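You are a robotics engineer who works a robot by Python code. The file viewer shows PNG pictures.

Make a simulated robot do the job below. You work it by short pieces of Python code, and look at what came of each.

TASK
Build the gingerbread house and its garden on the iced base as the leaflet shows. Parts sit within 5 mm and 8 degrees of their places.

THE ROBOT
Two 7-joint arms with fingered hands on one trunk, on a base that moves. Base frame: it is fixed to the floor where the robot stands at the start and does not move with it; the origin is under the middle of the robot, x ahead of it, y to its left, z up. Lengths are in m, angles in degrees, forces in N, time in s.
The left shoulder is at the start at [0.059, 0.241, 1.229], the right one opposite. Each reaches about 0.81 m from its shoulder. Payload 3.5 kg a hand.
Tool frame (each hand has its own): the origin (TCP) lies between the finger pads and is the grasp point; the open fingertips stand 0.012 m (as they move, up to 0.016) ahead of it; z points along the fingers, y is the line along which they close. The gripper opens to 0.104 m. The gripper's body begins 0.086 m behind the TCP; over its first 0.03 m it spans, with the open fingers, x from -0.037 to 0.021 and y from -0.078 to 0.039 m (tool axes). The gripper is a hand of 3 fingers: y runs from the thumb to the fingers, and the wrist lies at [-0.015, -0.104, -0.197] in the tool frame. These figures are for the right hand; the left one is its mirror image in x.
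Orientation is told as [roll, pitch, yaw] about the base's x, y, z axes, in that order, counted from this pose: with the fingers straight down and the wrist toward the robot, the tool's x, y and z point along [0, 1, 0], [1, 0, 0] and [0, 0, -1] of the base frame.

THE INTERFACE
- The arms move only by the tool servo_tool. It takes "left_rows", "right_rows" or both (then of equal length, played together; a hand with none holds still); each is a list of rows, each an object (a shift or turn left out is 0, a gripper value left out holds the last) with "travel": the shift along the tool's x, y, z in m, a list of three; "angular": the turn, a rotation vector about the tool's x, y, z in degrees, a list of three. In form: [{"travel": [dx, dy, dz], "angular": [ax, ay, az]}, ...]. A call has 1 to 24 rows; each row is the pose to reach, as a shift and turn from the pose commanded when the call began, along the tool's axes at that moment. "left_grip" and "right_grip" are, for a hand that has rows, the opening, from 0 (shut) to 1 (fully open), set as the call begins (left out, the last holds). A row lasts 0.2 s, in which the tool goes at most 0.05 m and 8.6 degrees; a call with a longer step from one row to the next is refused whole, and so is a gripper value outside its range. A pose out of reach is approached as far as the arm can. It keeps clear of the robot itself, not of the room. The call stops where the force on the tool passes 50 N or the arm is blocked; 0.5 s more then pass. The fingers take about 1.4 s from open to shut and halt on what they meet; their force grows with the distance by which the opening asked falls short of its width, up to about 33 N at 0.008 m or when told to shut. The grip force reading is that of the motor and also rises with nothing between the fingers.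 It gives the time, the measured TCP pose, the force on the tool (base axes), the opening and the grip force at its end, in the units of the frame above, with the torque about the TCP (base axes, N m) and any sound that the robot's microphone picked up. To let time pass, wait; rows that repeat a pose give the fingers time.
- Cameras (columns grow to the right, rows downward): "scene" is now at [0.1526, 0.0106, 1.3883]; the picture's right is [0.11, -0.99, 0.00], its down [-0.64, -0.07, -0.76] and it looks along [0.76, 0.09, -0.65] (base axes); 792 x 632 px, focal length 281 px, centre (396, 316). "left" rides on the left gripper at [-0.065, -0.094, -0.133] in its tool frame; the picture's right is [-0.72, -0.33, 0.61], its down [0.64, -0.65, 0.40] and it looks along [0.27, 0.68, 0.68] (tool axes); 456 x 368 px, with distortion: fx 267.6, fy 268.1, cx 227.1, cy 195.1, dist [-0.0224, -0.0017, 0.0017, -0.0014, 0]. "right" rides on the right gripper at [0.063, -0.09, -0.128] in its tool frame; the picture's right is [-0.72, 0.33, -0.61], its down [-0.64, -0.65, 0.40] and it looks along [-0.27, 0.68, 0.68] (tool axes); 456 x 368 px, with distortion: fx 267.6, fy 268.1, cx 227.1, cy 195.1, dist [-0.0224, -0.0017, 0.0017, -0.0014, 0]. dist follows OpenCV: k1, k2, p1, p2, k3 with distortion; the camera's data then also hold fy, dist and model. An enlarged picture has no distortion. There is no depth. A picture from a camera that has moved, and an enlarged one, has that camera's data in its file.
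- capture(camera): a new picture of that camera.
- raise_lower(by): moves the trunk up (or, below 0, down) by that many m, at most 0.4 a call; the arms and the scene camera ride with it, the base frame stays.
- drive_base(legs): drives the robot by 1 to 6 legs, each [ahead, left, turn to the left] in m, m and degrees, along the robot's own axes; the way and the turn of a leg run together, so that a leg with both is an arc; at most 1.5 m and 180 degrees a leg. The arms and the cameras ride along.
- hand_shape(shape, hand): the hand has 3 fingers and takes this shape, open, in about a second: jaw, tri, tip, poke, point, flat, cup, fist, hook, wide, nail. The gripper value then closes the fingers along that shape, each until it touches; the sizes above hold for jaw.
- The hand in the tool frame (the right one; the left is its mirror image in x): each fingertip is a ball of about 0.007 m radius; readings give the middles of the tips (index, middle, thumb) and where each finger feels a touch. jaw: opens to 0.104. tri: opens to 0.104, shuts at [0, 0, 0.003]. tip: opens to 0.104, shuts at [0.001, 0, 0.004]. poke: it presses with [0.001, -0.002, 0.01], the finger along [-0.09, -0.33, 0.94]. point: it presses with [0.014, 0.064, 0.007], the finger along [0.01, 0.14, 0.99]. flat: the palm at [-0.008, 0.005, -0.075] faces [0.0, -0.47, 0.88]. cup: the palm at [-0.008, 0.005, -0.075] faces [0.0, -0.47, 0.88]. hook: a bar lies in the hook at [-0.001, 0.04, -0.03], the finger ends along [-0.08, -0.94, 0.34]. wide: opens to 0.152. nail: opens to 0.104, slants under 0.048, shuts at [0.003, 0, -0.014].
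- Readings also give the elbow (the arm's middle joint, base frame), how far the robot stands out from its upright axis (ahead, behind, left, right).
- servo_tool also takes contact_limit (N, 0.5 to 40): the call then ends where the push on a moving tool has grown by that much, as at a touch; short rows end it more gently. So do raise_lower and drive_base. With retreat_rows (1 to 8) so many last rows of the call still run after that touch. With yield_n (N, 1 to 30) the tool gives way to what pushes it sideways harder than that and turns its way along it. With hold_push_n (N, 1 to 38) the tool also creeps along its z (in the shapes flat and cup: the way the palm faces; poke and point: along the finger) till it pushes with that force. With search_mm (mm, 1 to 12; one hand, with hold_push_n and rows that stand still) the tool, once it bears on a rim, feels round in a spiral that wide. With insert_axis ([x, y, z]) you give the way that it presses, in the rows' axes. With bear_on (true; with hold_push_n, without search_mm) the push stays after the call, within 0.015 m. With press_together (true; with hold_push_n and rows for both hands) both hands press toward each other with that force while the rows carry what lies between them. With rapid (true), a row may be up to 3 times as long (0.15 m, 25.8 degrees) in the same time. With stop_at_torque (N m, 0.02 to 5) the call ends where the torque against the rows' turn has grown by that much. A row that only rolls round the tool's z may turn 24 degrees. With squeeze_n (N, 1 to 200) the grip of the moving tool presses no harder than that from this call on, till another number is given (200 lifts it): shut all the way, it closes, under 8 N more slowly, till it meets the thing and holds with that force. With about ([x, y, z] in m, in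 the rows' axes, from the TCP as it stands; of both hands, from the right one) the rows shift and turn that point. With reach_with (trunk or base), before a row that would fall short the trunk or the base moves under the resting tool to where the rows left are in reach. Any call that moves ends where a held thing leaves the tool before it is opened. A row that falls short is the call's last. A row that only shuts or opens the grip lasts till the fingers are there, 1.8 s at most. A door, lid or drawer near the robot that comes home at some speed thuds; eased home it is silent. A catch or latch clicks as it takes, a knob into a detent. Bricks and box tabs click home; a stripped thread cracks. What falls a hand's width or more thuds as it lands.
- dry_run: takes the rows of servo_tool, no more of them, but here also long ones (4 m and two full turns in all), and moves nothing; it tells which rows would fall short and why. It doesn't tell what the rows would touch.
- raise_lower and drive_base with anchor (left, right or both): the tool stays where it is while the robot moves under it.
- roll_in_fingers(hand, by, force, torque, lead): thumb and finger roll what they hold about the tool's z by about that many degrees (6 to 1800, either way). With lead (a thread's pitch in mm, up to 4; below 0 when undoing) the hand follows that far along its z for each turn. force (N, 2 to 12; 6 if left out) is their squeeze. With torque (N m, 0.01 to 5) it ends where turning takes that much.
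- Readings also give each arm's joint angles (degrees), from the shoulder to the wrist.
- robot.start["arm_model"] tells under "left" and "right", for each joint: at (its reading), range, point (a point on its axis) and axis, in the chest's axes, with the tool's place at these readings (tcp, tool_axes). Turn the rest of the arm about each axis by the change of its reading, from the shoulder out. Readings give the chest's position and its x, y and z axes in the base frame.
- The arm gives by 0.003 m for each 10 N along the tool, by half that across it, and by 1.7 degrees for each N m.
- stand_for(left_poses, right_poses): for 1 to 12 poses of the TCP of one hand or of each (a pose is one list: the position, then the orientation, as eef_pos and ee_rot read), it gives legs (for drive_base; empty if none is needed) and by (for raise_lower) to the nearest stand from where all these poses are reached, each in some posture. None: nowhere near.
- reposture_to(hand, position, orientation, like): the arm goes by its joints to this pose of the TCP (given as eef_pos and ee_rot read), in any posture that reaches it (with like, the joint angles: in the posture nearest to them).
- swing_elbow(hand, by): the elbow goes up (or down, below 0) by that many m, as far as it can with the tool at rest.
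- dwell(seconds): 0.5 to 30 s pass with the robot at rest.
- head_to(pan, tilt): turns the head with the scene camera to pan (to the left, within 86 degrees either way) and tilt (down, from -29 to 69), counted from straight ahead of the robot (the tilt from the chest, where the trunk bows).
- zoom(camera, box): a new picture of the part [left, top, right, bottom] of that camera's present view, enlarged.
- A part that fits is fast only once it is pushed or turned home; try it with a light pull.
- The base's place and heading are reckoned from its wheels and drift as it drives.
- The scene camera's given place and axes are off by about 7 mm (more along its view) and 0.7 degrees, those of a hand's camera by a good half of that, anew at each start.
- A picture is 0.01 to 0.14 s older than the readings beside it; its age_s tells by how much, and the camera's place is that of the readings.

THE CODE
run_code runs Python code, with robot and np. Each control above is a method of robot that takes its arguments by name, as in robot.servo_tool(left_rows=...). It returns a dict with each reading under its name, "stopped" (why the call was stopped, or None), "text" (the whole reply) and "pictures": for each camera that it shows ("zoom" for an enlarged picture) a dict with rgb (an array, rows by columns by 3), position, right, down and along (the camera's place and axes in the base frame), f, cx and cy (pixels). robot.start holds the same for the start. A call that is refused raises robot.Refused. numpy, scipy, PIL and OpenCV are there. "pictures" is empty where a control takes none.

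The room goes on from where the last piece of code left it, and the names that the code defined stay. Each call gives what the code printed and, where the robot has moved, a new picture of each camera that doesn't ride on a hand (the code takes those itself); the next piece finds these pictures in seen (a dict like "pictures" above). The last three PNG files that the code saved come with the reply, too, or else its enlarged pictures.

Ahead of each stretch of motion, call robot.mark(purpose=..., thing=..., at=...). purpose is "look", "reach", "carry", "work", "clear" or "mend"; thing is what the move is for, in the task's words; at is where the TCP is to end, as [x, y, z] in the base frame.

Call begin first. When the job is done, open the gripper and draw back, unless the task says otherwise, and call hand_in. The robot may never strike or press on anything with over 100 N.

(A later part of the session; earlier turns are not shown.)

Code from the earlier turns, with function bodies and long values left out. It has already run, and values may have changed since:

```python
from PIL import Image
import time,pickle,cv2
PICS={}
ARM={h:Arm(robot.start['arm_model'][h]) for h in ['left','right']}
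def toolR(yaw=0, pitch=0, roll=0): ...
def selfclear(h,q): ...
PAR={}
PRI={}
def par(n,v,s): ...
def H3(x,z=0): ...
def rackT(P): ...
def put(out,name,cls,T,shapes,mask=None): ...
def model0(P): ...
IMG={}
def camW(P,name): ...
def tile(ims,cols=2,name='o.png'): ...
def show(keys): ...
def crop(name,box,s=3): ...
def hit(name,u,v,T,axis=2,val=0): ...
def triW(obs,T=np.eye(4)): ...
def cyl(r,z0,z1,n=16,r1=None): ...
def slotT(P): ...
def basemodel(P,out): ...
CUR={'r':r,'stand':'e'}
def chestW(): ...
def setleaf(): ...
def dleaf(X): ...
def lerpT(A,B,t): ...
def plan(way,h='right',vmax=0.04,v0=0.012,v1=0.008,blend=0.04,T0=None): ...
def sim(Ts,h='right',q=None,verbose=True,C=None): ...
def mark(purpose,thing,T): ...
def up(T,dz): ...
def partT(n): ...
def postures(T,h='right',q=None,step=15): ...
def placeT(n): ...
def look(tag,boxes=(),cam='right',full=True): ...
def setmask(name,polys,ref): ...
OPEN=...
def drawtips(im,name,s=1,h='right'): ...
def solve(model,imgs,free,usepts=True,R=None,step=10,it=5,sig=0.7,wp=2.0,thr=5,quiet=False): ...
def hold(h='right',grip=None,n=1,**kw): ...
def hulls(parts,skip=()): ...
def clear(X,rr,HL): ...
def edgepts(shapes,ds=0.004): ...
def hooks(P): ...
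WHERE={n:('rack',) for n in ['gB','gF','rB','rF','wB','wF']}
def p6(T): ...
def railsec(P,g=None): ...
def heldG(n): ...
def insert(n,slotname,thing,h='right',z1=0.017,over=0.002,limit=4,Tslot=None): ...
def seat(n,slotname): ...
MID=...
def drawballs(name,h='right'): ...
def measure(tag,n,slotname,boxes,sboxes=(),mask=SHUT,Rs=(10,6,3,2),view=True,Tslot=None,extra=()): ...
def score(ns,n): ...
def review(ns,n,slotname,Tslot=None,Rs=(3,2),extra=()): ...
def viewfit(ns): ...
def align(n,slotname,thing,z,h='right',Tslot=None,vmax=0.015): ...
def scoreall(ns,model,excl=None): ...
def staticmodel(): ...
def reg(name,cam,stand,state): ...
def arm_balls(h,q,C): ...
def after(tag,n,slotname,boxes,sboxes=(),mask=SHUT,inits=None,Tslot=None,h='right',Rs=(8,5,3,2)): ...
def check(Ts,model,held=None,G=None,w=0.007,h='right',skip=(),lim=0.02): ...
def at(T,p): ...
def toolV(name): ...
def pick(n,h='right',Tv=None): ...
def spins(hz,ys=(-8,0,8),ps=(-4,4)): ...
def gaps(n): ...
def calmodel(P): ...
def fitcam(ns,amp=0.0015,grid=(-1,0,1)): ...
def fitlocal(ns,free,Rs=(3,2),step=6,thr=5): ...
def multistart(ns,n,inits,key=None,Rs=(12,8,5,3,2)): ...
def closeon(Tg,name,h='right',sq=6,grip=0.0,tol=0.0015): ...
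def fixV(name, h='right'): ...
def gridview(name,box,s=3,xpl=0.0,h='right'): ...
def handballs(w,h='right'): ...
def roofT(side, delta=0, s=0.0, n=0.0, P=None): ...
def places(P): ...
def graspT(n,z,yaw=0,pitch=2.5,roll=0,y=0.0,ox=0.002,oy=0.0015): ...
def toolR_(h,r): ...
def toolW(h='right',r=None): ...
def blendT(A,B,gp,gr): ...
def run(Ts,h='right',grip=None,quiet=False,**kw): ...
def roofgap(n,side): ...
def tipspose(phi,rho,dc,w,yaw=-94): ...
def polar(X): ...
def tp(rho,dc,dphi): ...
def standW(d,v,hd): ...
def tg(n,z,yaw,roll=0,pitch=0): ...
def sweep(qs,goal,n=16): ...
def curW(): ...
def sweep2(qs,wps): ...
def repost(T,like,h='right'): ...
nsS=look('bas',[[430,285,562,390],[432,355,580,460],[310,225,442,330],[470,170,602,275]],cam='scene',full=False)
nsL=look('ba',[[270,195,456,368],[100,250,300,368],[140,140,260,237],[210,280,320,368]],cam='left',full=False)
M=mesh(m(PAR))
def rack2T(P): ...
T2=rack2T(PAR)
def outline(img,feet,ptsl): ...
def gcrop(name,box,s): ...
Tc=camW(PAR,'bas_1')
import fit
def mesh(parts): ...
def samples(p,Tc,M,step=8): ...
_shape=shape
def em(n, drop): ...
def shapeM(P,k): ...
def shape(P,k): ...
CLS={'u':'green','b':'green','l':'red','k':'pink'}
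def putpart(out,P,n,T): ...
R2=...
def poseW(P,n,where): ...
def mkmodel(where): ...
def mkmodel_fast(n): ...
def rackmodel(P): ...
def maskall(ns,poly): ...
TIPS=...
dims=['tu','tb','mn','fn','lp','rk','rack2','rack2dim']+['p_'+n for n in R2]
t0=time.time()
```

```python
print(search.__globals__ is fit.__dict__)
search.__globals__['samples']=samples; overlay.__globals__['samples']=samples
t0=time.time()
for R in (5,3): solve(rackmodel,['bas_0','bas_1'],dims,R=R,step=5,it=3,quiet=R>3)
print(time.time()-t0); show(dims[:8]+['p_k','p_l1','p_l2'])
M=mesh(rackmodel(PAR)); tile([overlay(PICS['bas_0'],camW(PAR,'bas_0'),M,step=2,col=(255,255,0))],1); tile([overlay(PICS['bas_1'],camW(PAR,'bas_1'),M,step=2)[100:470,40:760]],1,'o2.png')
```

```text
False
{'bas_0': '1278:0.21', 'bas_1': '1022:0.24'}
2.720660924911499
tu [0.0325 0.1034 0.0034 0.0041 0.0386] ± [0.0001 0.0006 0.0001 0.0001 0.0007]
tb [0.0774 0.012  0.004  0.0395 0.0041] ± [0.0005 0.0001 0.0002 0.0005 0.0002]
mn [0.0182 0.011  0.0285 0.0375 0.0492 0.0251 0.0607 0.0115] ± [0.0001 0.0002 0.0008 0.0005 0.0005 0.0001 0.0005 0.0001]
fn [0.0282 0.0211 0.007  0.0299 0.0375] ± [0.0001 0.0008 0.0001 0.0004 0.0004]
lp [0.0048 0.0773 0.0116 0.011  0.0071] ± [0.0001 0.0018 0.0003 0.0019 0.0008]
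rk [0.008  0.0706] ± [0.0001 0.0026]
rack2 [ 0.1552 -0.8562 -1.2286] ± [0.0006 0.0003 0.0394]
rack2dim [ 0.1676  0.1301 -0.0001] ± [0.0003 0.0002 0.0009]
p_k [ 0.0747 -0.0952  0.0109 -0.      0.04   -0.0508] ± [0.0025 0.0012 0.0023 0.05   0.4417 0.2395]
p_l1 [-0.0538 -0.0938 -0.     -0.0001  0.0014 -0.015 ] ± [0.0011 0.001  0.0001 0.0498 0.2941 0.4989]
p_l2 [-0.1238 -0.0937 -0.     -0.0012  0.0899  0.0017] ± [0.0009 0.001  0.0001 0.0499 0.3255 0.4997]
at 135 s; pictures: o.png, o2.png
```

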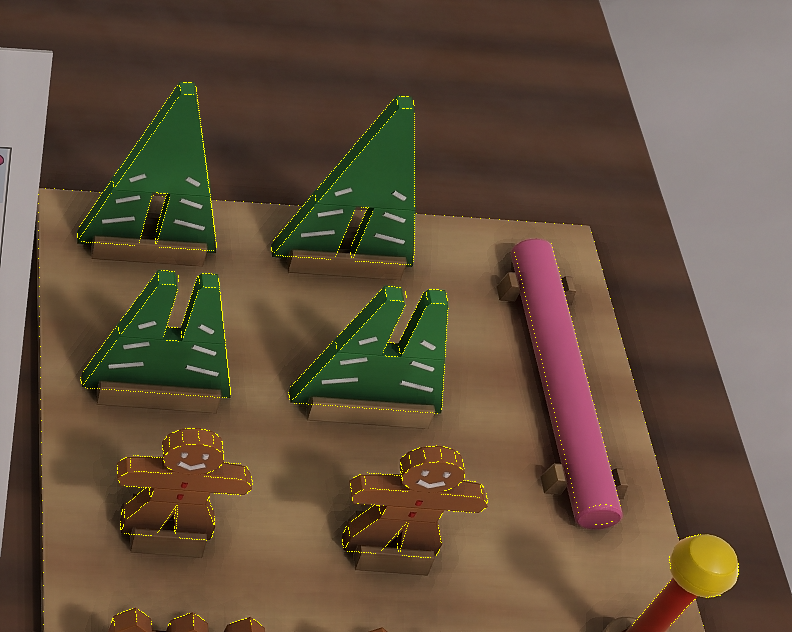

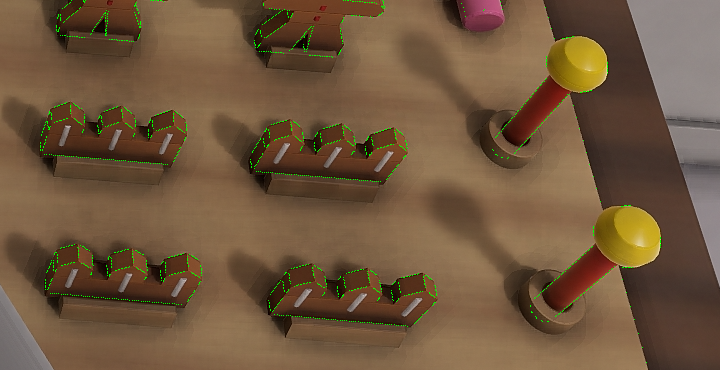

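```python
def rack2parts(P,out):
    T=rack2T(P); a,b,c=P['rack2dim']; put(out,'rack2','wood',T,[prism(rect(-b,b,-0.004,0),-a,a)],[2,6,10,11])
    for n,(x,y) in R2.items():
        if n[0] in 'ubmf':
            w={'u':0.026,'b':0.026,'m':0.015,'f':0.023}[n[0]]
            for s in (-1,1): put(out,'hold','occ',T@H(None,[x+s*0.007,y,0]),[prism(rect(-w,w,0,0.008),-0.003,0.003)],[])
        if n[0]=='l': put(out,'hold','occ',T@H(None,[x,y,0]),[cyl(0.0115,0,0.011,8)],[])
def mkmodel(where):
    where=dict(where)
    def model(P):
        out=[q for q in model0(P) if q[0] in('base','leaf')]; basemodel(P,out); rack2parts(P,out)
        for n,w in where.items(): putpart(out,P,n,poseW(P,n,w))
        return out
    return model
def rackmodel(P):
    out=[]; rack2parts(P,out)
    for n in R2:
        if WHERE[n][0]=='rack2': putpart(out,P,n,poseW(P,n,WHERE[n]))
    return out
par('rk',[0.009,0.07],[.0003,.003]); PAR['p_k'][1]=-0.0945
m=mkmodel(WHERE)
for R in (5,3): solve(m,nsL,['cam_left','j_ba_left'],R=R,step=6,it=3,quiet=True)
t0=time.time()
for R in (3,2): solve(m,nsL+nsS,dims+['cam_left','j_ba_left','j_bas_scene','st_g'],R=R,step=6,it=3,quiet=R>2)
print(time.time()-t0); show(['cam_left','j_ba_left','st_g']+dims[:8]+['p_k','p_l1','p_l2'])
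viewfit(nsL[:2])
```

```text
{'ba_0': '306:0.22', 'ba_1': '325:0.26', 'ba_2tips': [[-4.0, -0.7], [-0.4, 1.9]], 'bas_0': '1039:0.21', 'bas_1': '746:0.24', 'bas_2': '732:0.35', 'bas_3tips': [[1.6, 1.7], [0.6, -0.1], [2.0, -3.8]]}
10.084723711013794
cam_left [ 0.0009 -0.0026 -0.0027  0.0427  0.3284 -0.1511] ± [0.001  0.001  0.001  0.1435 0.1307 0.1287]
j_ba_left [ 0.0001 -0.0002 -0.0001  0.0068  0.0525 -0.0242] ± [0.0009 0.0009 0.0009 0.1124 0.112  0.1119]
st_g [ 0.015  -0.0065 -1.605 ] ± [0.0012 0.0005 0.0773]
tu [0.0325 0.1046 0.0034 0.004  0.0399] ± [0.0001 0.0005 0.0001 0.0001 0.0006]
tb [0.0778 0.012  0.004  0.0398 0.0041] ± [0.0005 0.0001 0.0002 0.0005 0.0002]
mn [0.0182 0.0111 0.0284 0.0378 0.0492 0.025  0.061  0.0114] ± [0.0002 0.0002 0.0008 0.0005 0.0005 0.0002 0.0005 0.0001]
fn [0.0281 0.0219 0.0069 0.0317 0.0393] ± [0.0001 0.0009 0.0001 0.0007 0.0007]
lp [0.0048 0.0772 0.0115 0.011  0.0071] ± [0.0001 0.0018 0.0004 0.0019 0.0008]
rk [0.009  0.0703] ± [0.0001 0.0021]
rack2 [ 0.1546 -0.8559 -1.2537] ± [0.0004 0.0002 0.0433]
rack2dim [0.1675 0.1299 0.0008] ± [0.0002 0.0001 0.0006]
p_k [ 0.0747 -0.0948  0.0094 -0.0001 -0.0107 -0.0109] ± [0.0021 0.0003 0.0007 0.05   0.3949 0.2059]
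p_l1 [-0.0538 -0.0938 -0.     -0.0004  0.0229 -0.0142] ± [0.0011 0.001  0.0001 0.0498 0.3087 0.499 ]
p_l2 [-0.1237 -0.0936 -0.     -0.0012  0.0981  0.0029] ± [0.0009 0.001  0.0001 0.0499 0.3526 0.4998]
at 135 s; pictures: o.png
```

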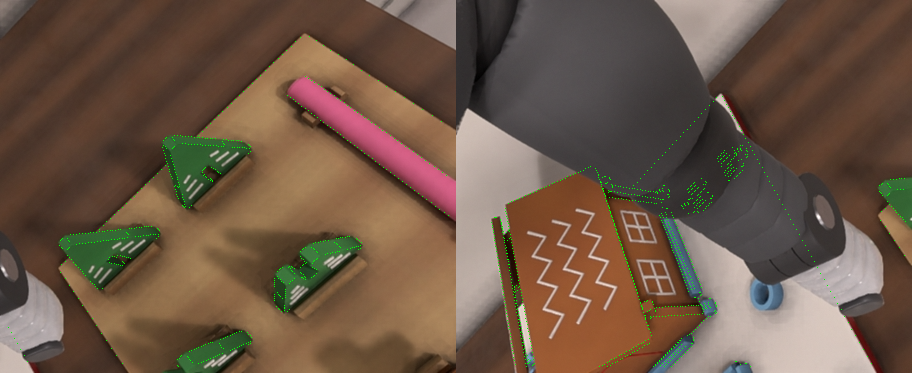

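```python
setleaf(); h='left'
def ridgeT(P): return H(None,[P['house'][0],0,0.1335])
_places2=places
def places(P):
    D=_places2(P); D['k']=ridgeT(P)
    for s in 'LR': D['u'+s]=D['t'+s]@H(Rz(90))
    return D
def partW(n): return poseW(PAR,n,WHERE[n])
Tg=partW('k')@H(toolR(-90),[0,0,0.005])@H(None,[0,0.001,0]); T0=toolW(h)
Ts=plan([up(Tg,0.13),up(Tg,0.015)],h=h,blend=0.06,v1=0.005); q=sim(Ts,h); check(Ts+[Tg],mkmodel(WHERE),w=0.033,h=h)
G=inv(Tg)@partW('k'); Tp=placeT('k')@inv(G); print(Tp[:3,3])
T2_=plan([up(Tg,0.14),at(Tp,[0.40,-0.82,0.195]),up(Tp,0.05),up(Tp,0.02)],T0=Tg,h=h,blend=[0.04,0.08,0.03],v0=0.006); q2=sim(T2_,h,q=q); check(T2_+[up(Tp,0.003)],mkmodel(WHERE),shape(PAR,'k'),G,w=0.016,h=h,skip=['k'])
```

```text
sim rows 17 ok True leaf 0.036 self 0.129 margin 17 q [  71.   43. -100.   69.   88.  -24.   -7.] elbow [ 0.207 -0.61   0.383]
near: 15 h19k | 16 h12k | 17 h3rack2
[ 0.4208 -0.5006  0.1586]
sim rows 20 ok True leaf 0.034 self 0.129 margin 15 q [ 73.  98. -99.  62. 149. -61. -93.] elbow [ 0.184 -0.345  0.481]
near: 0 h14rack2 p11rack2 | 19 h16rF p14rF | 20 h1rF p1rF
at 135 s; pictures: none, as the robot has not moved
```

```python
mark('reach','ridge stick',Tg); r=run(Ts,h,grip=0.32)
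ns=look('bb',[[130,150,400,368]],cam=h,full=False); maskall(ns,MID); ns+=look('bbs',[[440,290,572,395]],cam='scene',full=False)
fitcam(ns,amp=0.002); print('err',p6(inv(up(Tg,0.015))@toolV(ns[0]))); M=mesh(mkmodel(WHERE)(PAR)); tile([drawtips(overlay(PICS[k],camW(PAR,k),M,step=3),k,h=h) for k in ns])
```

```text
t 138.6 stop: None | pos [ 0.2271 -0.9533  0.0471] eul [  0.    0.  -91.2] F [ 0.8 -0.2 -0.2] M [0.   0.03 0.01] w 0.0329 gf 0.0 | q [ 69.  43. -98.  69.  86. -25.  -7.] elbow [ 0.206 -0.609  0.381] leaf 0.035
    left joints allow a turn about the tool's z of: [0.0, 0.0]
j_bb_left [62, 55, 54, 53] [-0.2 -0.3 -0.3] [ 0.15 -0.08 -0.18]
j_bbs_scene [758] [ 0.2 -0.   0.1] [-0.01  0.05 -0.06]
err [-0.61  0.39 -2.35 -0.11 -0.13 -0.22]
at 139 s; pictures: scene, o.png
```

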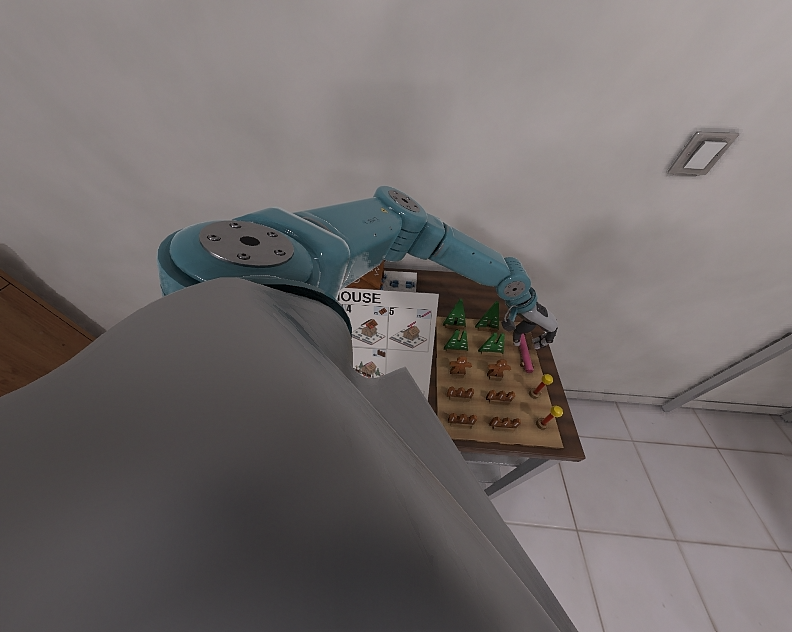

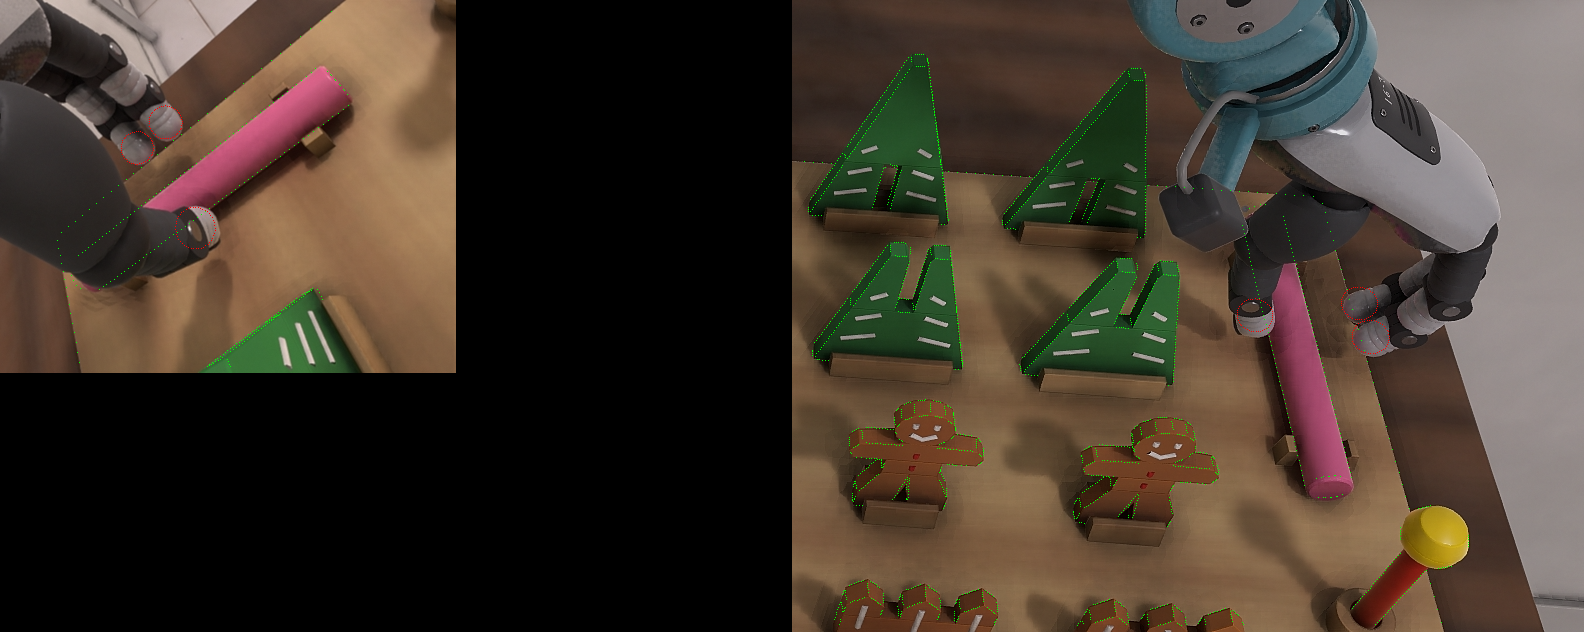

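```python
F=fixV('bb_0',h); Tg=partW('k')@H(toolR(-90),[0,0,0.004])@H(None,[0,0.001,0])
mark('reach','ridge stick',Tg); r=run(plan([F@Tg],h=h,vmax=0.008,v0=0.006,v1=0.003),h,quiet=True)
r=hold(h,grip=0.0,squeeze_n=6)
G=pick('k',h,Tv=Tg); Tc_=toolW(h)
ns=look('bc',[[130,150,400,368]],cam=h,full=False); maskall(ns,MID); viewfit(ns)
```

```text
t 140.5 stop: None | pos [ 0.227  -0.9529  0.0291] eul [  0.    0.1 -91.5] F [-0.3  1.1  4.7] M [0.14 0.06 0.04] w 0.0206 gf 0.0 | q [ 67.  41. -97.  65.  89. -24. -12.] elbow [ 0.2   -0.613  0.37 ] leaf 0.025
    left_touch: [[-0.0104, 0.0167, 0.0116], -, [-0.0043, -0.0229, 0.0117]] | left joints allow a turn about the tool's z of: [0.0, 0.0]
[[-0.0062, 0.0168, 0.0034], [0.0114, 0.0148, 0.0041], [0.0006, -0.0201, 0.0027]]
at 140 s; pictures: scene, o.png
```

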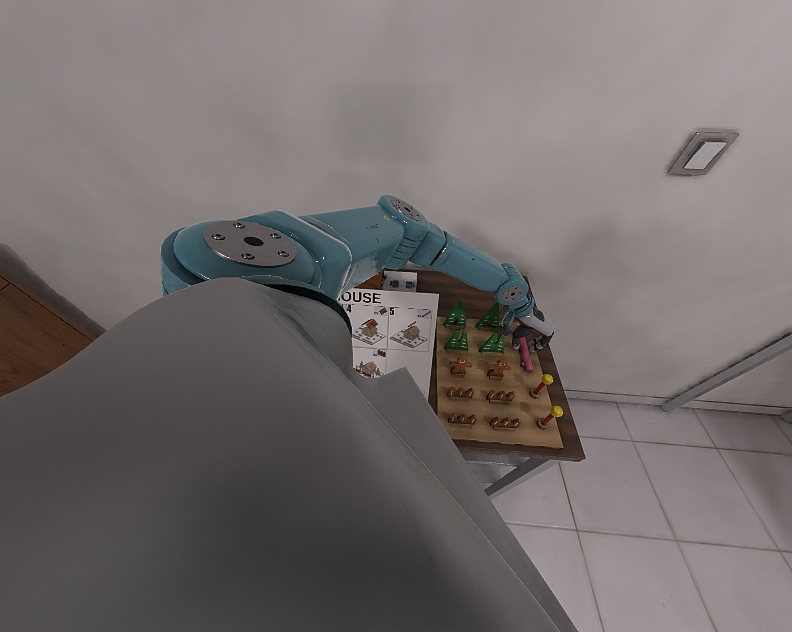

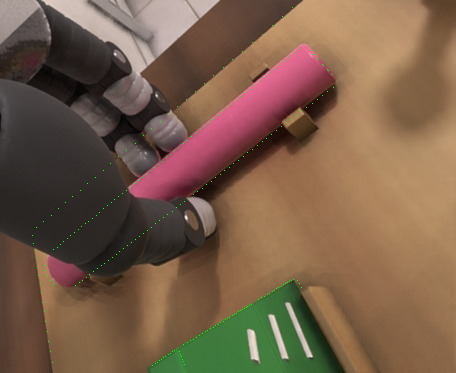

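```python
T=up(toolW(h),0.0025); mark('reach','ridge stick',T); r=run([T]*4,h,grip=0.0,squeeze_n=6); print(r['left_fingertips'])
WHERE['k']=('rack2',); G=pick('k',h)
ns=look('bd',[[130,150,400,368]],cam=h,full=False); maskall(ns,MID); viewfit(ns)
```

```text
t 141.4 stop: None | pos [ 0.2267 -0.9528  0.0312] eul [ -0.    0.2 -91.5] F [ 0.1 -2.5  0.5] M [-0.01 -0.02 -0.02] w 0.0126 gf 6.0 | q [ 67.  41. -97.  66.  89. -24. -12.] elbow [ 0.202 -0.613  0.37 ] leaf 0.026
    left_touch: [[-0.0057, 0.0076, 0.0035], [0.0108, 0.0084, 0.0045], [0.0, -0.0104, 0.0047]] | left joints allow a turn about the tool's z of: [0.0, 0.0]
[[-0.007, 0.0133, 0.0037], [0.0113, 0.0128, 0.0036], [0.0005, -0.0164, 0.0026]]
at 141 s; pictures: scene, o.png
```

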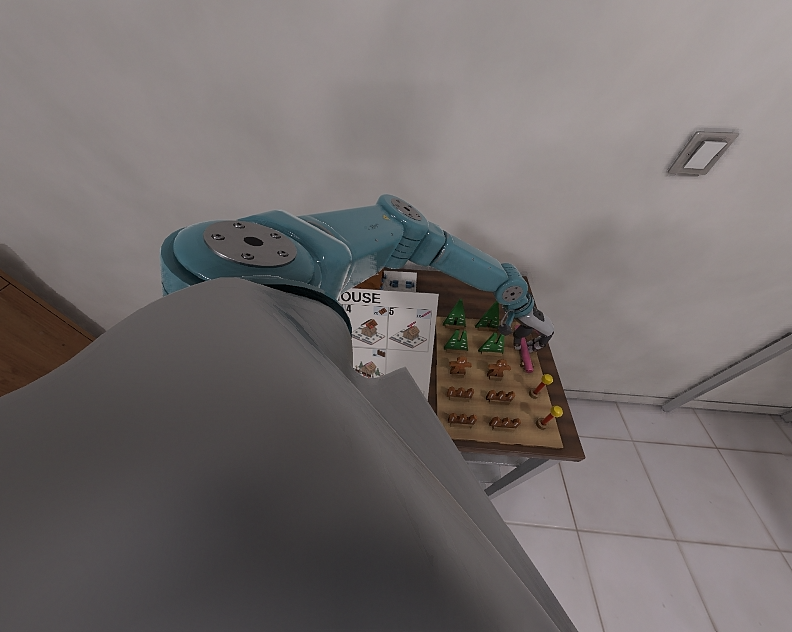

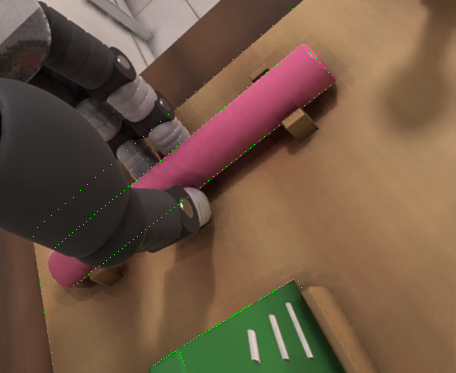

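```python
Tc_=toolW(h); Tp=placeT('k')@inv(G)
Ts=plan([up(Tc_,0.14),at(Tp,[0.40,-0.82,0.195]),up(Tp,0.05),up(Tp,0.022)],h=h,blend=[0.04,0.08,0.03],v0=0.005,vmax=0.038); sim(Ts,h); check(Ts,mkmodel(WHERE),shape(PAR,'k'),G,w=0.016,h=h,skip=['k'])
mark('carry','ridge stick',Tp); r=run(Ts,h); WHERE['k']=('hand',toolW(h)@G)
PRI['h_k'][1][:]=[.004,.003,.003,0.01,8,8]
ns=after('be','k','k',[[110,120,420,368],[200,150,400,311]],[[300,200,432,305]],mask=MID,inits=[np.zeros(6)]+[np.array([0,0,0,0,a,b]) for a in (-4,4) for b in (-6,0,6)],h=h,Rs=(12,8,5,3,2))
```

```text
sim rows 21 ok True leaf 0.032 self 0.129 margin 15 q [ 70.  99. -97.  62. 149. -61. -93.] elbow [ 0.184 -0.346  0.484]
near: 0 h13rack2 p10rack2 | 20 h18rF p15rF
t 146.1 stop: None | pos [ 0.4199 -0.499   0.1817] eul [  0.    0.1 -91.5] F [-0.5 -0.5 -0.2] M [-0.    0.04 -0.01] w 0.0127 gf 6.2 | q [ 69.  99. -96.  62. 149. -62. -93.] elbow [ 0.183 -0.343  0.482] leaf 0.145
    left_touch: [[-0.0063, 0.0073, 0.0029], [0.0107, 0.0067, 0.0042], [0.0003, -0.0116, 0.003]] | left joints allow a turn about the tool's z of: [40.0, -50.0]
j_be_left [612, 612, 612, 611] [ 0.3 -0.3 -1. ] [-0.02 -0.05 -0.01]
j_bes_scene [475] [ 0.9  0.1 -0.1] [-0.    0.01 -0.1 ]
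starts [145, 145, 145, 145, 145]
{'be_0': '498:0.21', 'be_1': '370:0.22', 'bes_0': '688:0.29'}
h_k [-1.2  1.7  0.4] [-0.  -0.1  1.2]; 
part in slot frame [-1.54  2.88 23.33 -0.02 -0.14  1.16]
at 146 s; pictures: scene, o.png
```

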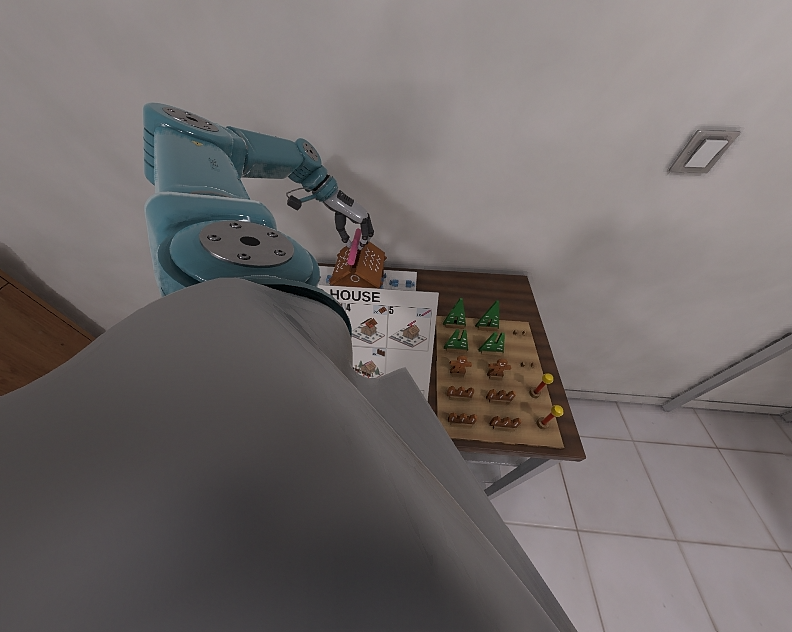

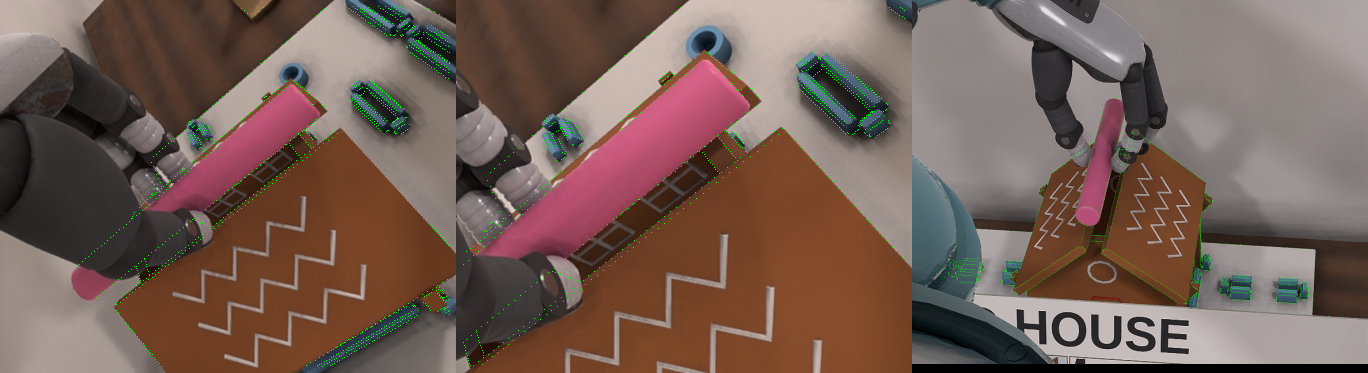

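```python
r=insert('k','k','ridge stick',h=h,z1=0.012,over=-0.0025,limit=2)
PRI['h_k']=(PAR['h_k'].copy(),PRI['h_k'][1])
ns=after('bf','k','k',[[110,120,420,368],[200,150,400,311]],[[300,200,432,305]],mask=MID,h=h)
```

```text
sim rows 5 ok True leaf 0.138 self 0.195 margin 11 q [ 68.  96. -99.  59. 153. -61. -97.] elbow [ 0.191 -0.355  0.474]
t 148.0 stop: stopped in row 5 (left hand): the force on the tool changed by as much as was asked; the commanded pose now lies on the row's line, as far along as the tool got | pos [ 0.4222 -0.5022  0.1606] eul [ -0.    0.1 -92.6] F [ 0.5 -0.5 -0.6] M [0.02 0.02 0.02] w 0.0129 gf 6.3 | q [ 68.  96. -99.  59. 153. -61. -97.] elbow [ 0.191 -0.355  0.475] leaf 0.138
    left_touch: [[-0.0058, 0.0072, 0.0037], [0.0103, 0.0069, 0.0061], [-0.0005, -0.0117, 0.0044]] | left joints allow a turn about the tool's z of: [30.0, -50.0] | stopped in row 5 (left hand): the force on the tool changed by as much as was asked; the commanded pose now lies on the row's line, as far along as the tool got
by arm: part in slot frame [ 0.86 -0.24  2.25 -0.02 -0.1   0.05]
j_bf_left [560, 466, 360, 312] [ 0.4 -0.4 -2.2] [ 0.04  0.1  -0.02]
j_bfs_scene [431] [ 1.   0.2 -0.1] [ 0.    0.   -0.08]
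starts [150]
{'bf_0': '439:0.18', 'bf_1': '335:0.25', 'bfs_0': '666:0.27'}
h_k [-1.3  0.4  1.1] [-0.  -0.5  1.6]; 
part in slot frame [ 0.74 -1.55  2.95 -0.02 -0.44  0.37]
at 148 s; pictures: scene, o.png
```

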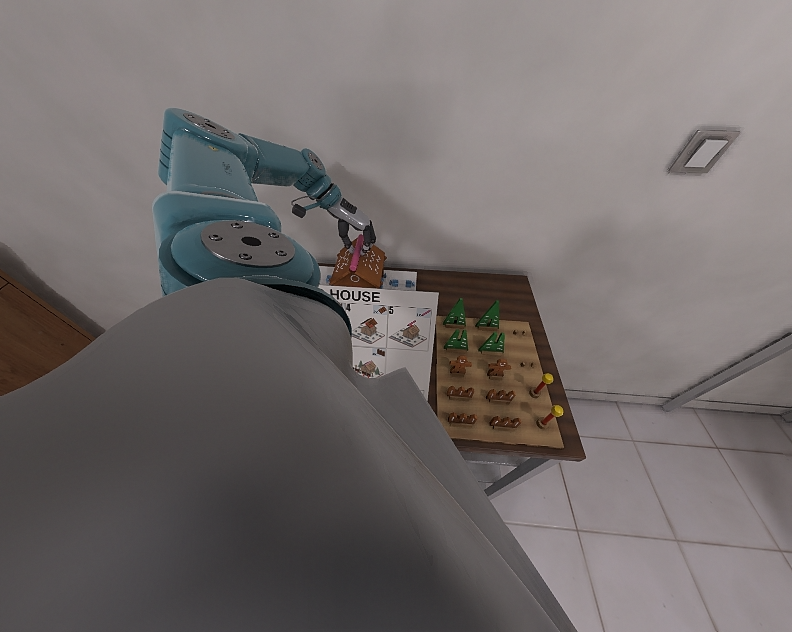

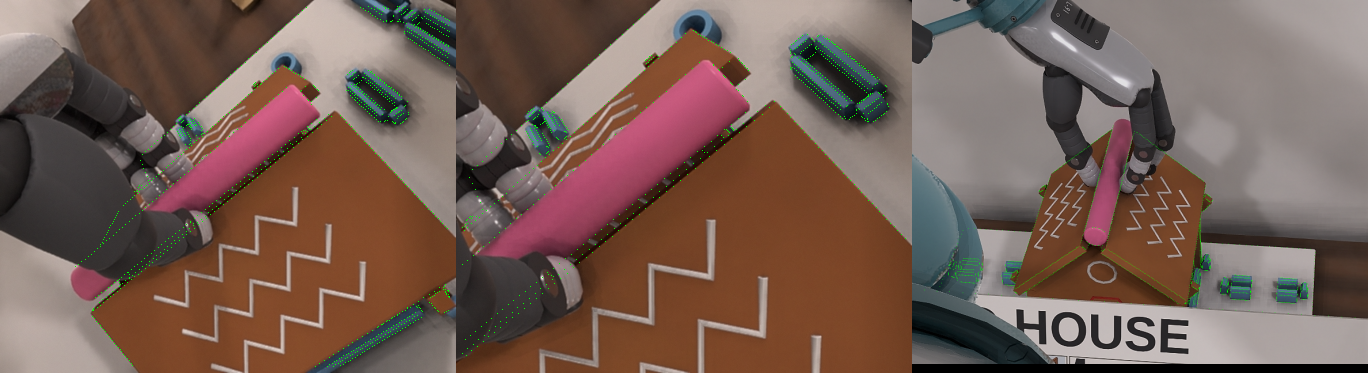

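```python
T0=toolW(h); mark('clear','ridge stick',up(T0,0.04)); r=run([T0,T0],h,grip=0.3,quiet=True)
par('q_k',[0]*6,[.003,.002,.003,0.01,1,1]); WHERE['k']=('base','k')
ns=look('bg',[[110,120,420,368]],cam=h,full=False); maskall(ns,MID); ns+=look('bgs',[[300,200,432,305]],cam='scene',full=False)
fitcam(ns); multistart(ns,'k',[np.zeros(6),[0.002,0,0,0,0,0]],key='q_k',Rs=(6,3,2)); fitlocal(ns,['q_k','q_rF','q_rB','q_gF','q_gB']); viewfit(ns)
def graspL(n,z,yaw=0,pitch=0,roll=0,ox=0.0,oy=0.0015):
    return rack2T(PAR)@H(toolR(yaw,pitch,roll),PAR['p_'+n][:3]+[0,0,z])@H(None,[ox,oy,0])
T0=toolW(h)
for n,sl in [('b1','tL'),('b2','tR')]:
    Tg=graspL(n,0.065,yaw=1,pitch=2,ox=-0.001)
    Ts=plan([up(T0,0.045),at(lerpT(T0,Tg,0.6),[0.33,-0.76,0.2]),up(Tg,0.09),Tg],h=h,blend=[0.02,0.08,0.04],v0=0.006,v1=0.004); q=sim(Ts,h); check(Ts,mkmodel(WHERE),w=0.03,h=h)
    postures(Tg,h,q,20)
    G=inv(Tg)@partW(n); Tp=placeT(sl)@inv(G)
    T2_=plan([up(Tg,0.175),at(Tp,[0.42,-0.62,0.262]),at(Tp,[0.445,Tp[1,3],0.262]),up(Tp,0.025)] if sl=='tL' else [up(Tg,0.125),up(Tp,0.125),up(Tp,0.025)],T0=Tg,h=h,blend=0.04,v0=0.006); q2=sim(T2_,h,q=q); check(T2_,mkmodel(WHERE),shape(PAR,'b'),G,h=h,skip=[n]); sim(plan([Tp],T0=T2_[-1]),h,q=q2)
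```

```text
j_bg_left [303, 303, 303, 290] [-0.8  0.3 -0.6] [-0.03  0.01  0.01]
j_bgs_scene [482] [ 0.5  0.2 -0.1] [-0.    0.03 -0.07]
starts [126, 126]
{'bg_0': '418:0.21', 'bgs_0': '671:0.24'}
q_k [0.6 0.  0.5] [0.  0.1 0.6]; q_rF [0.2 0.3 0.7] [-0.6 -0.6  0.3]; q_rB [-0.1 -0.5  0.3] [-0.5 -0.5  0.3]; q_gF [-0.2  0.7  0. ] [0.  0.5 0. ]; q_gB [ 0.6 -0.5 -0. ] [-0.  -0.6 -0. ]; 
sim rows 19 ok True leaf -0.012 self 0.154 margin 10 q [ 43.  56. -71. 116.  21. -98. 117.] elbow [ 0.204 -0.508  0.337]
near: 0 h11k | 16 h15b1 | 17 h11b1 | 18 h11b1
0 [  98.   45. -140.  116.   42.  -78.  148.] elbow [ 0.226 -0.607  0.473] leaf 0.020 self 0.139
1 [  88.   51. -127.  116.   38.  -84.  141.] elbow [ 0.231 -0.578  0.443] leaf 0.014 self 0.149
2 [  78.   55. -114.  116.   34.  -89.  135.] elbow [ 0.23  -0.555  0.415] leaf 0.006 self 0.154
3 [  66.   57. -100.  116.   30.  -93.  129.] elbow [ 0.225 -0.537  0.388] leaf -0.002 self 0.156
4 [ 55.  57. -85. 116.  26. -96. 123.] elbow [ 0.217 -0.522  0.363] leaf -0.008 self 0.156
5 [ 43.  56. -71. 116.  21. -98. 117.] elbow [ 0.204 -0.508  0.337] leaf -0.012 self 0.154
6 [  33.   53.  -58.  116.   16. -101.  109.] elbow [ 0.188 -0.497  0.309] leaf -0.023 self 0.149
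7 [  23.   48.  -45.  116.    9. -103.  101.] elbow [ 0.164 -0.489  0.28 ] leaf -0.058 self 0.139
8 [  16.   41.  -33.  116.    2. -104.   91.] elbow [ 0.134 -0.485  0.25 ] leaf -0.050 self 0.125
9 [  10.   32.  -23.  116.   -6. -103.   81.] elbow [ 0.096 -0.488  0.222] leaf -0.032 self 0.105
10 [   6.   23.  -14.  116.  -15. -101.   70.] elbow [ 0.053 -0.499  0.198] leaf -0.007 self 0.079
11 [  4.  12.  -6. 116. -23. -97.  59.] elbow [ 0.006 -0.518  0.182] leaf 0.017 self 0.049
12 [  4.   1.   2. 116. -31. -92.  48.] elbow [-0.042 -0.545  0.176] leaf 0.021 self 0.014
13 [  5. -11.  11. 116. -37. -85.  38.] elbow [-0.086 -0.58   0.181] leaf 0.021 self -0.042
sim rows 23 ok True leaf -0.006 self 0.155 margin 0 q [  70.  110. -115.   85.   44.  -18.   80.] elbow [ 0.144 -0.299  0.496]
near: 0 p3hold | 22 p14stL
sim rows 2 ok True leaf 0.084 self 0.190 margin 22 q [  77.  107. -125.   82.   37.  -16.   87.] elbow [ 0.151 -0.305  0.479]
sim rows 19 ok True leaf -0.019 self 0.120 margin 8 q [ 50.  40. -70.  98.  21. -99. 110.] elbow [ 0.183 -0.587  0.315]
near: 0 h11k | 16 h16b2 | 17 h11b2 | 18 h11b2
0 [  97.   31. -137.   98.   54.  -73.  143.] elbow [ 0.194 -0.678  0.474] leaf 0.076 self 0.112
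1 [  89.   36. -124.   98.   48.  -80.  137.] elbow [ 0.206 -0.652  0.442] leaf 0.055 self 0.121
2 [  79.   40. -111.   98.   42.  -87.  131.] elbow [ 0.209 -0.631  0.409] leaf 0.036 self 0.126
3 [ 70.  42. -97.  98.  35. -92. 124.] elbow [ 0.206 -0.613  0.377] leaf 0.018 self 0.127
4 [ 60.  42. -83.  98.  28. -96. 118.] elbow [ 0.197 -0.599  0.346] leaf 0.002 self 0.125
5 [ 50.  40. -70.  98.  21. -99. 110.] elbow [ 0.183 -0.587  0.315] leaf -0.019 self 0.120
6 [  41.   37.  -57.   98.   13. -102.  102.] elbow [ 0.163 -0.579  0.285] leaf -0.053 self 0.111
7 [  33.   32.  -45.   98.    4. -103.   93.] elbow [ 0.136 -0.575  0.257] leaf -0.050 self 0.098
8 [  27.   25.  -34.   98.   -6. -103.   84.] elbow [ 0.103 -0.576  0.231] leaf -0.035 self 0.081
9 [  22.   17.  -24.   98.  -16. -101.   74.] elbow [ 0.065 -0.583  0.21 ] leaf -0.013 self 0.059
10 [ 19.   8. -14.  98. -26. -97.  64.] elbow [ 0.023 -0.596  0.197] leaf 0.016 self 0.034
11 [ 18.  -2.  -4.  98. -35. -92.  55.] elbow [-0.02  -0.615  0.193] leaf 0.044 self 0.002
12 [ 18. -12.   6.  98. -44. -85.  46.] elbow [-0.062 -0.64   0.199] leaf 0.067 self -0.036
sim rows 16 ok True leaf -0.014 self 0.122 margin 3 q [ 39.  84. -65.  92.  38. -54.  92.] elbow [ 0.212 -0.399  0.439]
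near: 0 p3hold | 15 p14stR
sim rows 2 ok True leaf 0.087 self 0.190 margin 53 q [ 37.  82. -66.  89.  35. -52.  94.] elbow [ 0.213 -0.406  0.426]
at 150 s; pictures: scene, o.png
```

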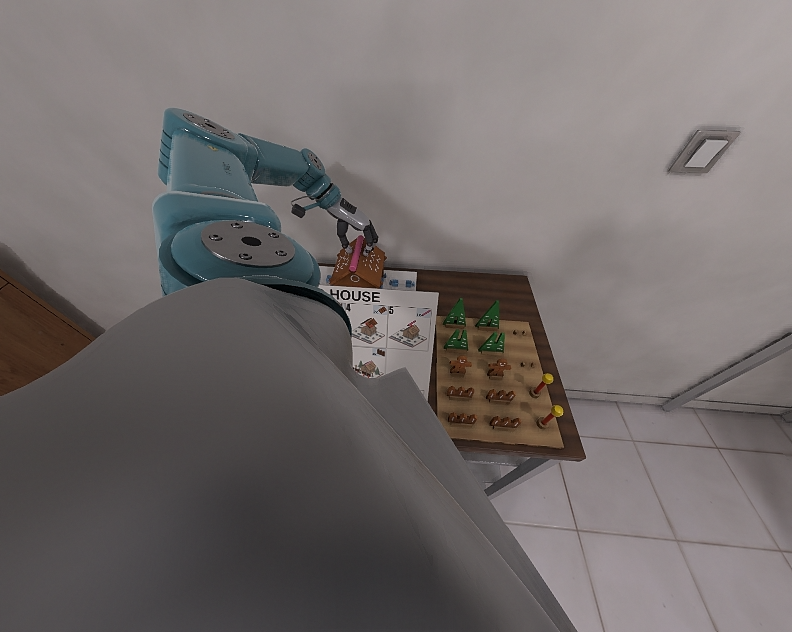

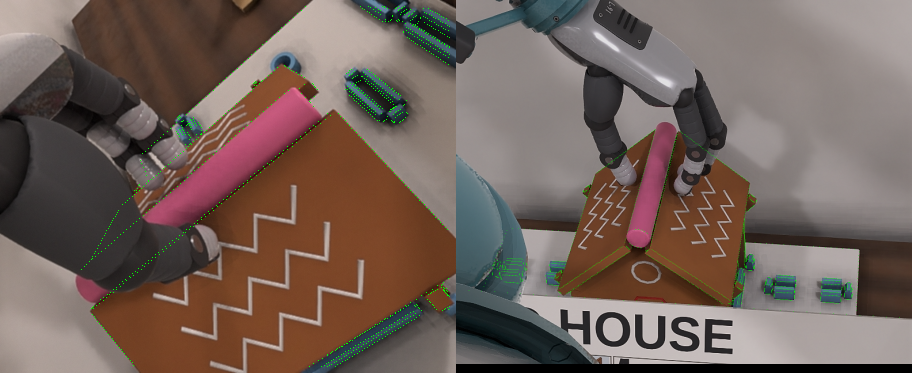

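```python
def best(h,C,T,seeds=None,full=False):
    A=ARM[h]; Tc=inv(C)@T; m=1 if h=='right' else -1
    W=ap(Tc,[-0.015*m,-0.1044,-0.1972]); dist=np.linalg.norm(W-A.pt[1])
    if dist>0.578: return None,dist
    res=[]
    for q0 in seeds or [[80,60,-110,90,40,-80,120],[80,70,-110,80,90,-60,0],[80,70,-110,80,120,-60,-120],[80,80,-110,80,-60,60,60],[80,80,-110,80,-60,60,-90]]:
        q,ok=A.ik(Tc,q0,100)
        if ok and not any(np.abs(q-x[4]).max()<15 for x in res):
            for qq in A.selfmotion(Tc,q,12,10):
                pts_,rr,P=arm_balls(h,qq,C); cl=(dleaf(pts_)-rr).min(); sc=selfclear(h,qq); mg=np.minimum(qq-A.rng[:,0],A.rng[:,1]-qq).min()
                res.append((min(cl,sc+0.02,mg/400),cl,sc,mg,qq))
    if not res: return None,dist
    if full: return res,dist
    return max(res,key=lambda x:x[0]),dist
GZ=dict(b=0.065,u=0.075,l=0.081,m=0.058,f=0.031)
C0=chestW(); cw=curW()
t0=time.time()
for nm,C in [('now',C0),('v-0.70',H(None,[0,-0.08,0])@C0)]:
    print(nm)
    for n in ['b1','b2','u1','u2','m1','m2','f1','f2','f3','f4']:
        out=[]
        for yaw in (0,180):
            for lean in (-20,0,20):   # + : the wrist leans toward -v
                b,dist=best(h,C,graspL(n,GZ[n[0]],yaw=yaw,roll=lean if yaw==0 else -lean)); out.append('  --  ' if b is None else '%3d/%2d'%(b[1]*1000,b[3]))
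        print(' ',n,' '.join(out))
print(time.time()-t0, graspL('b1',0.06,0,0,20)[:3,2])
```

```text
now
  b1 -24/21  14/ 9  42/20  82/33  88/39  68/24
  b2  15/11  55/23  82/24  83/35  67/33   --  
  u1 -12/ 1  13/36  49/23  89/38  78/25   --  
  u2  28/12  63/26  76/29   --     --     --  
  m1  -4/14  29/19  50/18  32/38  55/22  57/28
  m2  38/12  63/24  86/22  55/27  65/33  56/22
  f1   0/ 6  33/18  64/17  -8/ 1  17/12  36/19
  f2  44/12  53/23  75/20  25/13  51/24  55/22
  f3  35/ 7  63/14  74/16 -29/ 1 -17/ 1  32/13
  f4  57/15  80/21 104/20  22/ 9  48/24  60/23
v-0.70
  b1 -24/13  13/ 5  45/15  82/51  94/37  86/28
  b2  15/ 9  51/22  91/23  89/40  91/39  75/23
  u1 -14/ 6  13/13  52/23 105/40 101/30  81/18
  u2  28/10  65/28  93/27  88/38  74/24   --  
  m1  -4/ 6  29/10  53/16  32/37  56/25  70/25
  m2  15/10  55/22  98/19  57/30  82/30  83/29
  f1   0/ 7  33/ 8  58/14  -8/ 3  23/ 7  42/24
  f2  80/13  70/18 107/17  29/14  58/28  70/29
  f3 -11/ 6  63/ 6  89/12 -15/ 1 -17/27  32/23
  f4  59/ 8  74/14 117/17  22/10  53/26  70/28
15.538302421569824 [ 0.0075  0.3419 -0.9397]
at 150 s; pictures: none, as the robot has not moved
```

```python
def pickq(T,h='left',prefer=None,wq=0.00012,zmin=None):
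    res,dist=best(h,chestW(),T,full=True); q0=np.array(CUR['r'][h+'_joint angles']) if prefer is None else prefer
    b=max(res,key=lambda x:min(x[0],0.06)-wq*np.abs(x[4]-q0).mean()); print('posture',b[4].round(),'leaf %.3f margin %.0f'%(b[1],b[3])); return b[4]
def jcheck(q0,q1,h='left',w=0.03,held=None,G=None,skip=(),lim=0.025):
    C=chestW(); Tj=[];cl=9
    for t in np.linspace(0,1,20):
        q=q0+(q1-q0)*t; Tj.append(C@ARM[h].fk(q)[0]); pts_,rr,P=arm_balls(h,q,C); cl=min(cl,(dleaf(pts_)-rr).min())
    X=np.array([T[:3,3] for T in Tj]); print('joint path: leaf %.3f'%cl,'mid',X[10].round(3),'zmin %.3f dmax %.3f'%(X[:,2].min(),X[:,0].max())); check(Tj,mkmodel(WHERE),held,G,w=w,h=h,skip=skip,lim=lim)
T0=toolW(h); n='b2'; Tg=graspL(n,0.065,yaw=1,pitch=2,ox=-0.001); qg=pickq(Tg)
Tpre=up(Tg,0.085); qpre=sim(plan([Tpre],T0=Tg),h,q=qg)
Tl=up(T0,0.05); ql=sim(plan([Tl],h=h),h); jcheck(ql,qpre)
G=inv(Tg)@partW(n); Tp=placeT('tL')@inv(G)
T2_=plan([up(Tg,0.13),at(Tp,[0.40,-0.64,0.255]),at(Tp,[0.44,Tp[1,3],0.255]),up(Tp,0.025)],T0=Tg,h=h,blend=[0.04,0.06,0.05],v0=0.006); q2=sim(T2_,h,q=qg); check(T2_,mkmodel(WHERE),shape(PAR,'b'),G,h=h,skip=[n],lim=0.03); sim(plan([Tp],T0=T2_[-1]),h,q=q2)
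Image.fromarray(np.hstack([crop('al_0',[340,0,456,100],4),crop('z_0',[340,0,456,100],4)])).save('o.png')
```

```text
posture [  89.   36. -124.   98.   48.  -81.  137.] leaf 0.055 margin 23
sim rows 5 ok True leaf 0.063 self 0.123 margin 23 q [  99.   41. -121.  107.   55.  -87.  132.] elbow [ 0.217 -0.632  0.489]
sim rows 3 ok True leaf 0.142 self 0.195 margin 15 q [ 70. 101. -90.  63. 143. -66. -88.] elbow [ 0.179 -0.339  0.488]
joint path: leaf 0.071 mid [ 0.251 -0.681  0.134] zmin 0.130 dmax 0.421
near: 1 h23k | 2 h21k | 11 h20u1 | 12 h13u1 | 13 h15u1 | 14 h7u1 | 15 h13u1 | 16 h22u1
sim rows 23 ok True leaf 0.016 self 0.123 margin 16 q [ 131.  130. -127.   85.   48.  -47.   31.] elbow [ 0.076 -0.28   0.354]
near: 0 h27u2 p3hold | 1 p25hold | 14 p27k | 15 p27k | 19 p27rB | 20 p25rB | 21 p27stL | 22 p14stL
sim rows 2 ok True leaf 0.002 self 0.159 margin 15 q [ 134.  131. -132.   82.   46.  -43.   31.] elbow [ 0.077 -0.285  0.345]
at 150 s; pictures: o.png
```

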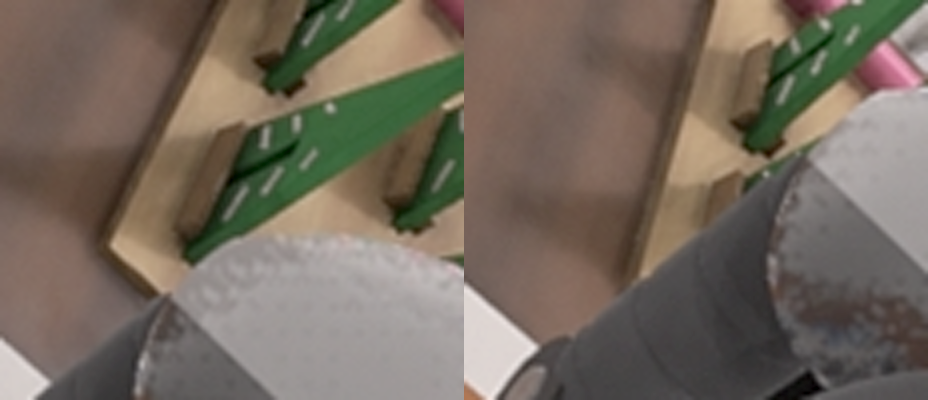

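```python
def simq(Ts,h,q,C=None):
    C=chestW() if C is None else C; Ci=inv(C); cl=9;mg=999;okk=True
    for T in Ts:
        q,ok=ARM[h].ik(Ci@T,q,marg=0.5); pts_,rr,P=arm_balls(h,q,C); cl=min(cl,(dleaf(pts_)-rr).min()); mg=min(mg,np.minimum(q-ARM[h].rng[:,0],ARM[h].rng[:,1]-q).min()); okk&=ok
    return q,cl,mg,okk
def scan(Tg,Ts,h='left',k=2):
    res,dist=best(h,chestW(),Tg,full=True)
    if res is None: print('  out of reach'); return
    out=[]
    for x in res[::k]:
        if x[1]<0.015 or x[2]<0.03: continue
        q,cl,mg,ok=simq(Ts,h,x[4]); out.append('[%d,%d,%d|%d]c%d→[%d,%d|%d]c%d m%d%s'%(*x[4][[0,1,2,6]],x[1]*1000,q[0],q[2],q[6],cl*1000,mg,'' if ok else ' X'))
    print('  '+'  '.join(out))
for n,sl,yaw,lean in [('b2','tL',0,0),('b2','tL',0,10),('b1','tL',180,0),('b1','tR',0,20),('b2','tR',0,10)]:
    Tg=graspL(n,0.065,yaw=yaw+1,pitch=2,roll=lean,ox=-0.001); G=inv(Tg)@partW(n); Tp=placeT(sl)@H(Rz(yaw))@inv(G); print(n,sl,yaw,lean)
    for sg in ([1] if yaw==0 else [1,-1]):
        mid=lambda t,p: at(H(Rz(sg*yaw*t))@Tg,p)
        if sl=='tL': way=[up(Tg,0.13),mid(0.5,[0.40,-0.64,0.255]),mid(0.95,[0.44,Tp[1,3],0.255]),up(Tp,0.025),Tp]
        else: way=[up(Tg,0.125),up(Tp,0.125),up(Tp,0.025),Tp]
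        scan(Tg,plan(way,T0=Tg,blend=0.05))
```

```text
b2 tL 0 0
  [98,29,-139|144]c78→[146,-126|18]c-25 m0  [88,36,-124|136]c54→[133,-131|31]c2 m15  [77,40,-107|129]c31→[112,-135|50]c42 m11  [96,30,-136|-36]c75→[146,-126|-161]c-25 m0  [86,37,-121|-44]c50→[130,-132|-145]c10 m14  [75,41,-104|-51]c27→[108,-134|-125]c38 m12
b2 tL 0 10
  [97,23,-138|132]c97→[146,-131|26]c-25 m0  [88,30,-123|127]c73→[134,-135|39]c2 m11  [78,34,-107|121]c44→[112,-137|61]c51 m9  [67,36,-91|113]c16→[87,-127|79]c26 m3  [96,24,-137|-47]c95→[146,-131|-153]c-25 m0  [87,31,-122|-53]c71→[133,-136|-138]c7 m10  [77,34,-106|-59]c41→[110,-136|-117]c52 m10
b1 tL 180 0
  [93,45,-139|-132]c99→[143,-128|22]c-19 m0  [85,50,-122|-126]c95→[124,-133|39]c22 m13  [76,52,-104|-121]c86→[97,-132|65]c65 m14  [66,53,-87|-117]c63→[74,-123|90]c71 m21  [56,52,-68|-114]c36→[0,-73|-4]c44 m10  [91,47,-133|49]c99→[169,-112|171]c-46 m0 X  [82,51,-116|55]c92→[169,-112|171]c-46 m0 X  [72,53,-98|60]c79→[6,-77|170]c74 m0  [62,53,-80|63]c54→[6,-77|170]c62 m0  [52,51,-62|66]c26→[9,-79|167]c33 m4
  [93,45,-139|-132]c99→[-12,-65|-171]c-29 m0 X  [85,50,-122|-126]c95→[-12,-65|-171]c-29 m0 X  [76,52,-104|-121]c86→[-12,-65|-171]c-29 m0 X  [66,53,-87|-117]c63→[-12,-65|-171]c-29 m0 X  [56,52,-68|-114]c36→[-12,-65|-171]c-29 m0 X  [91,47,-133|49]c99→[142,-128|-157]c-17 m0  [82,51,-116|55]c92→[132,-132|-147]c4 m1  [72,53,-98|60]c79→[131,-132|-146]c6 m0  [62,53,-80|63]c54→[131,-132|-146]c6 m0  [52,51,-62|66]c26→[130,-132|-146]c8 m0
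b1 tR 0 20
  [98,31,-141|132]c61→[100,-146|98]c65 m0  [89,38,-126|126]c44→[95,-136|95]c52 m10  [77,43,-110|120]c21→[81,-116|89]c33 m4  [96,33,-138|-48]c57→[100,-146|-81]c65 m0  [86,39,-123|-54]c39→[92,-132|-86]c48 m11  [75,44,-107|-61]c17→[78,-112|-91]c28 m3
b2 tR 0 10
  [97,23,-138|132]c97→[103,-146|102]c93 m0  [88,30,-123|127]c73→[98,-138|100]c82 m8  [78,34,-107|121]c44→[81,-115|94]c54 m11  [67,36,-91|113]c16→[64,-94|91]c26 m4  [96,24,-137|-47]c95→[103,-146|-77]c93 m0  [87,31,-122|-53]c71→[96,-136|-80]c80 m10  [77,34,-106|-59]c41→[80,-114|-85]c52 m11
at 150 s; pictures: none, as the robot has not moved
```

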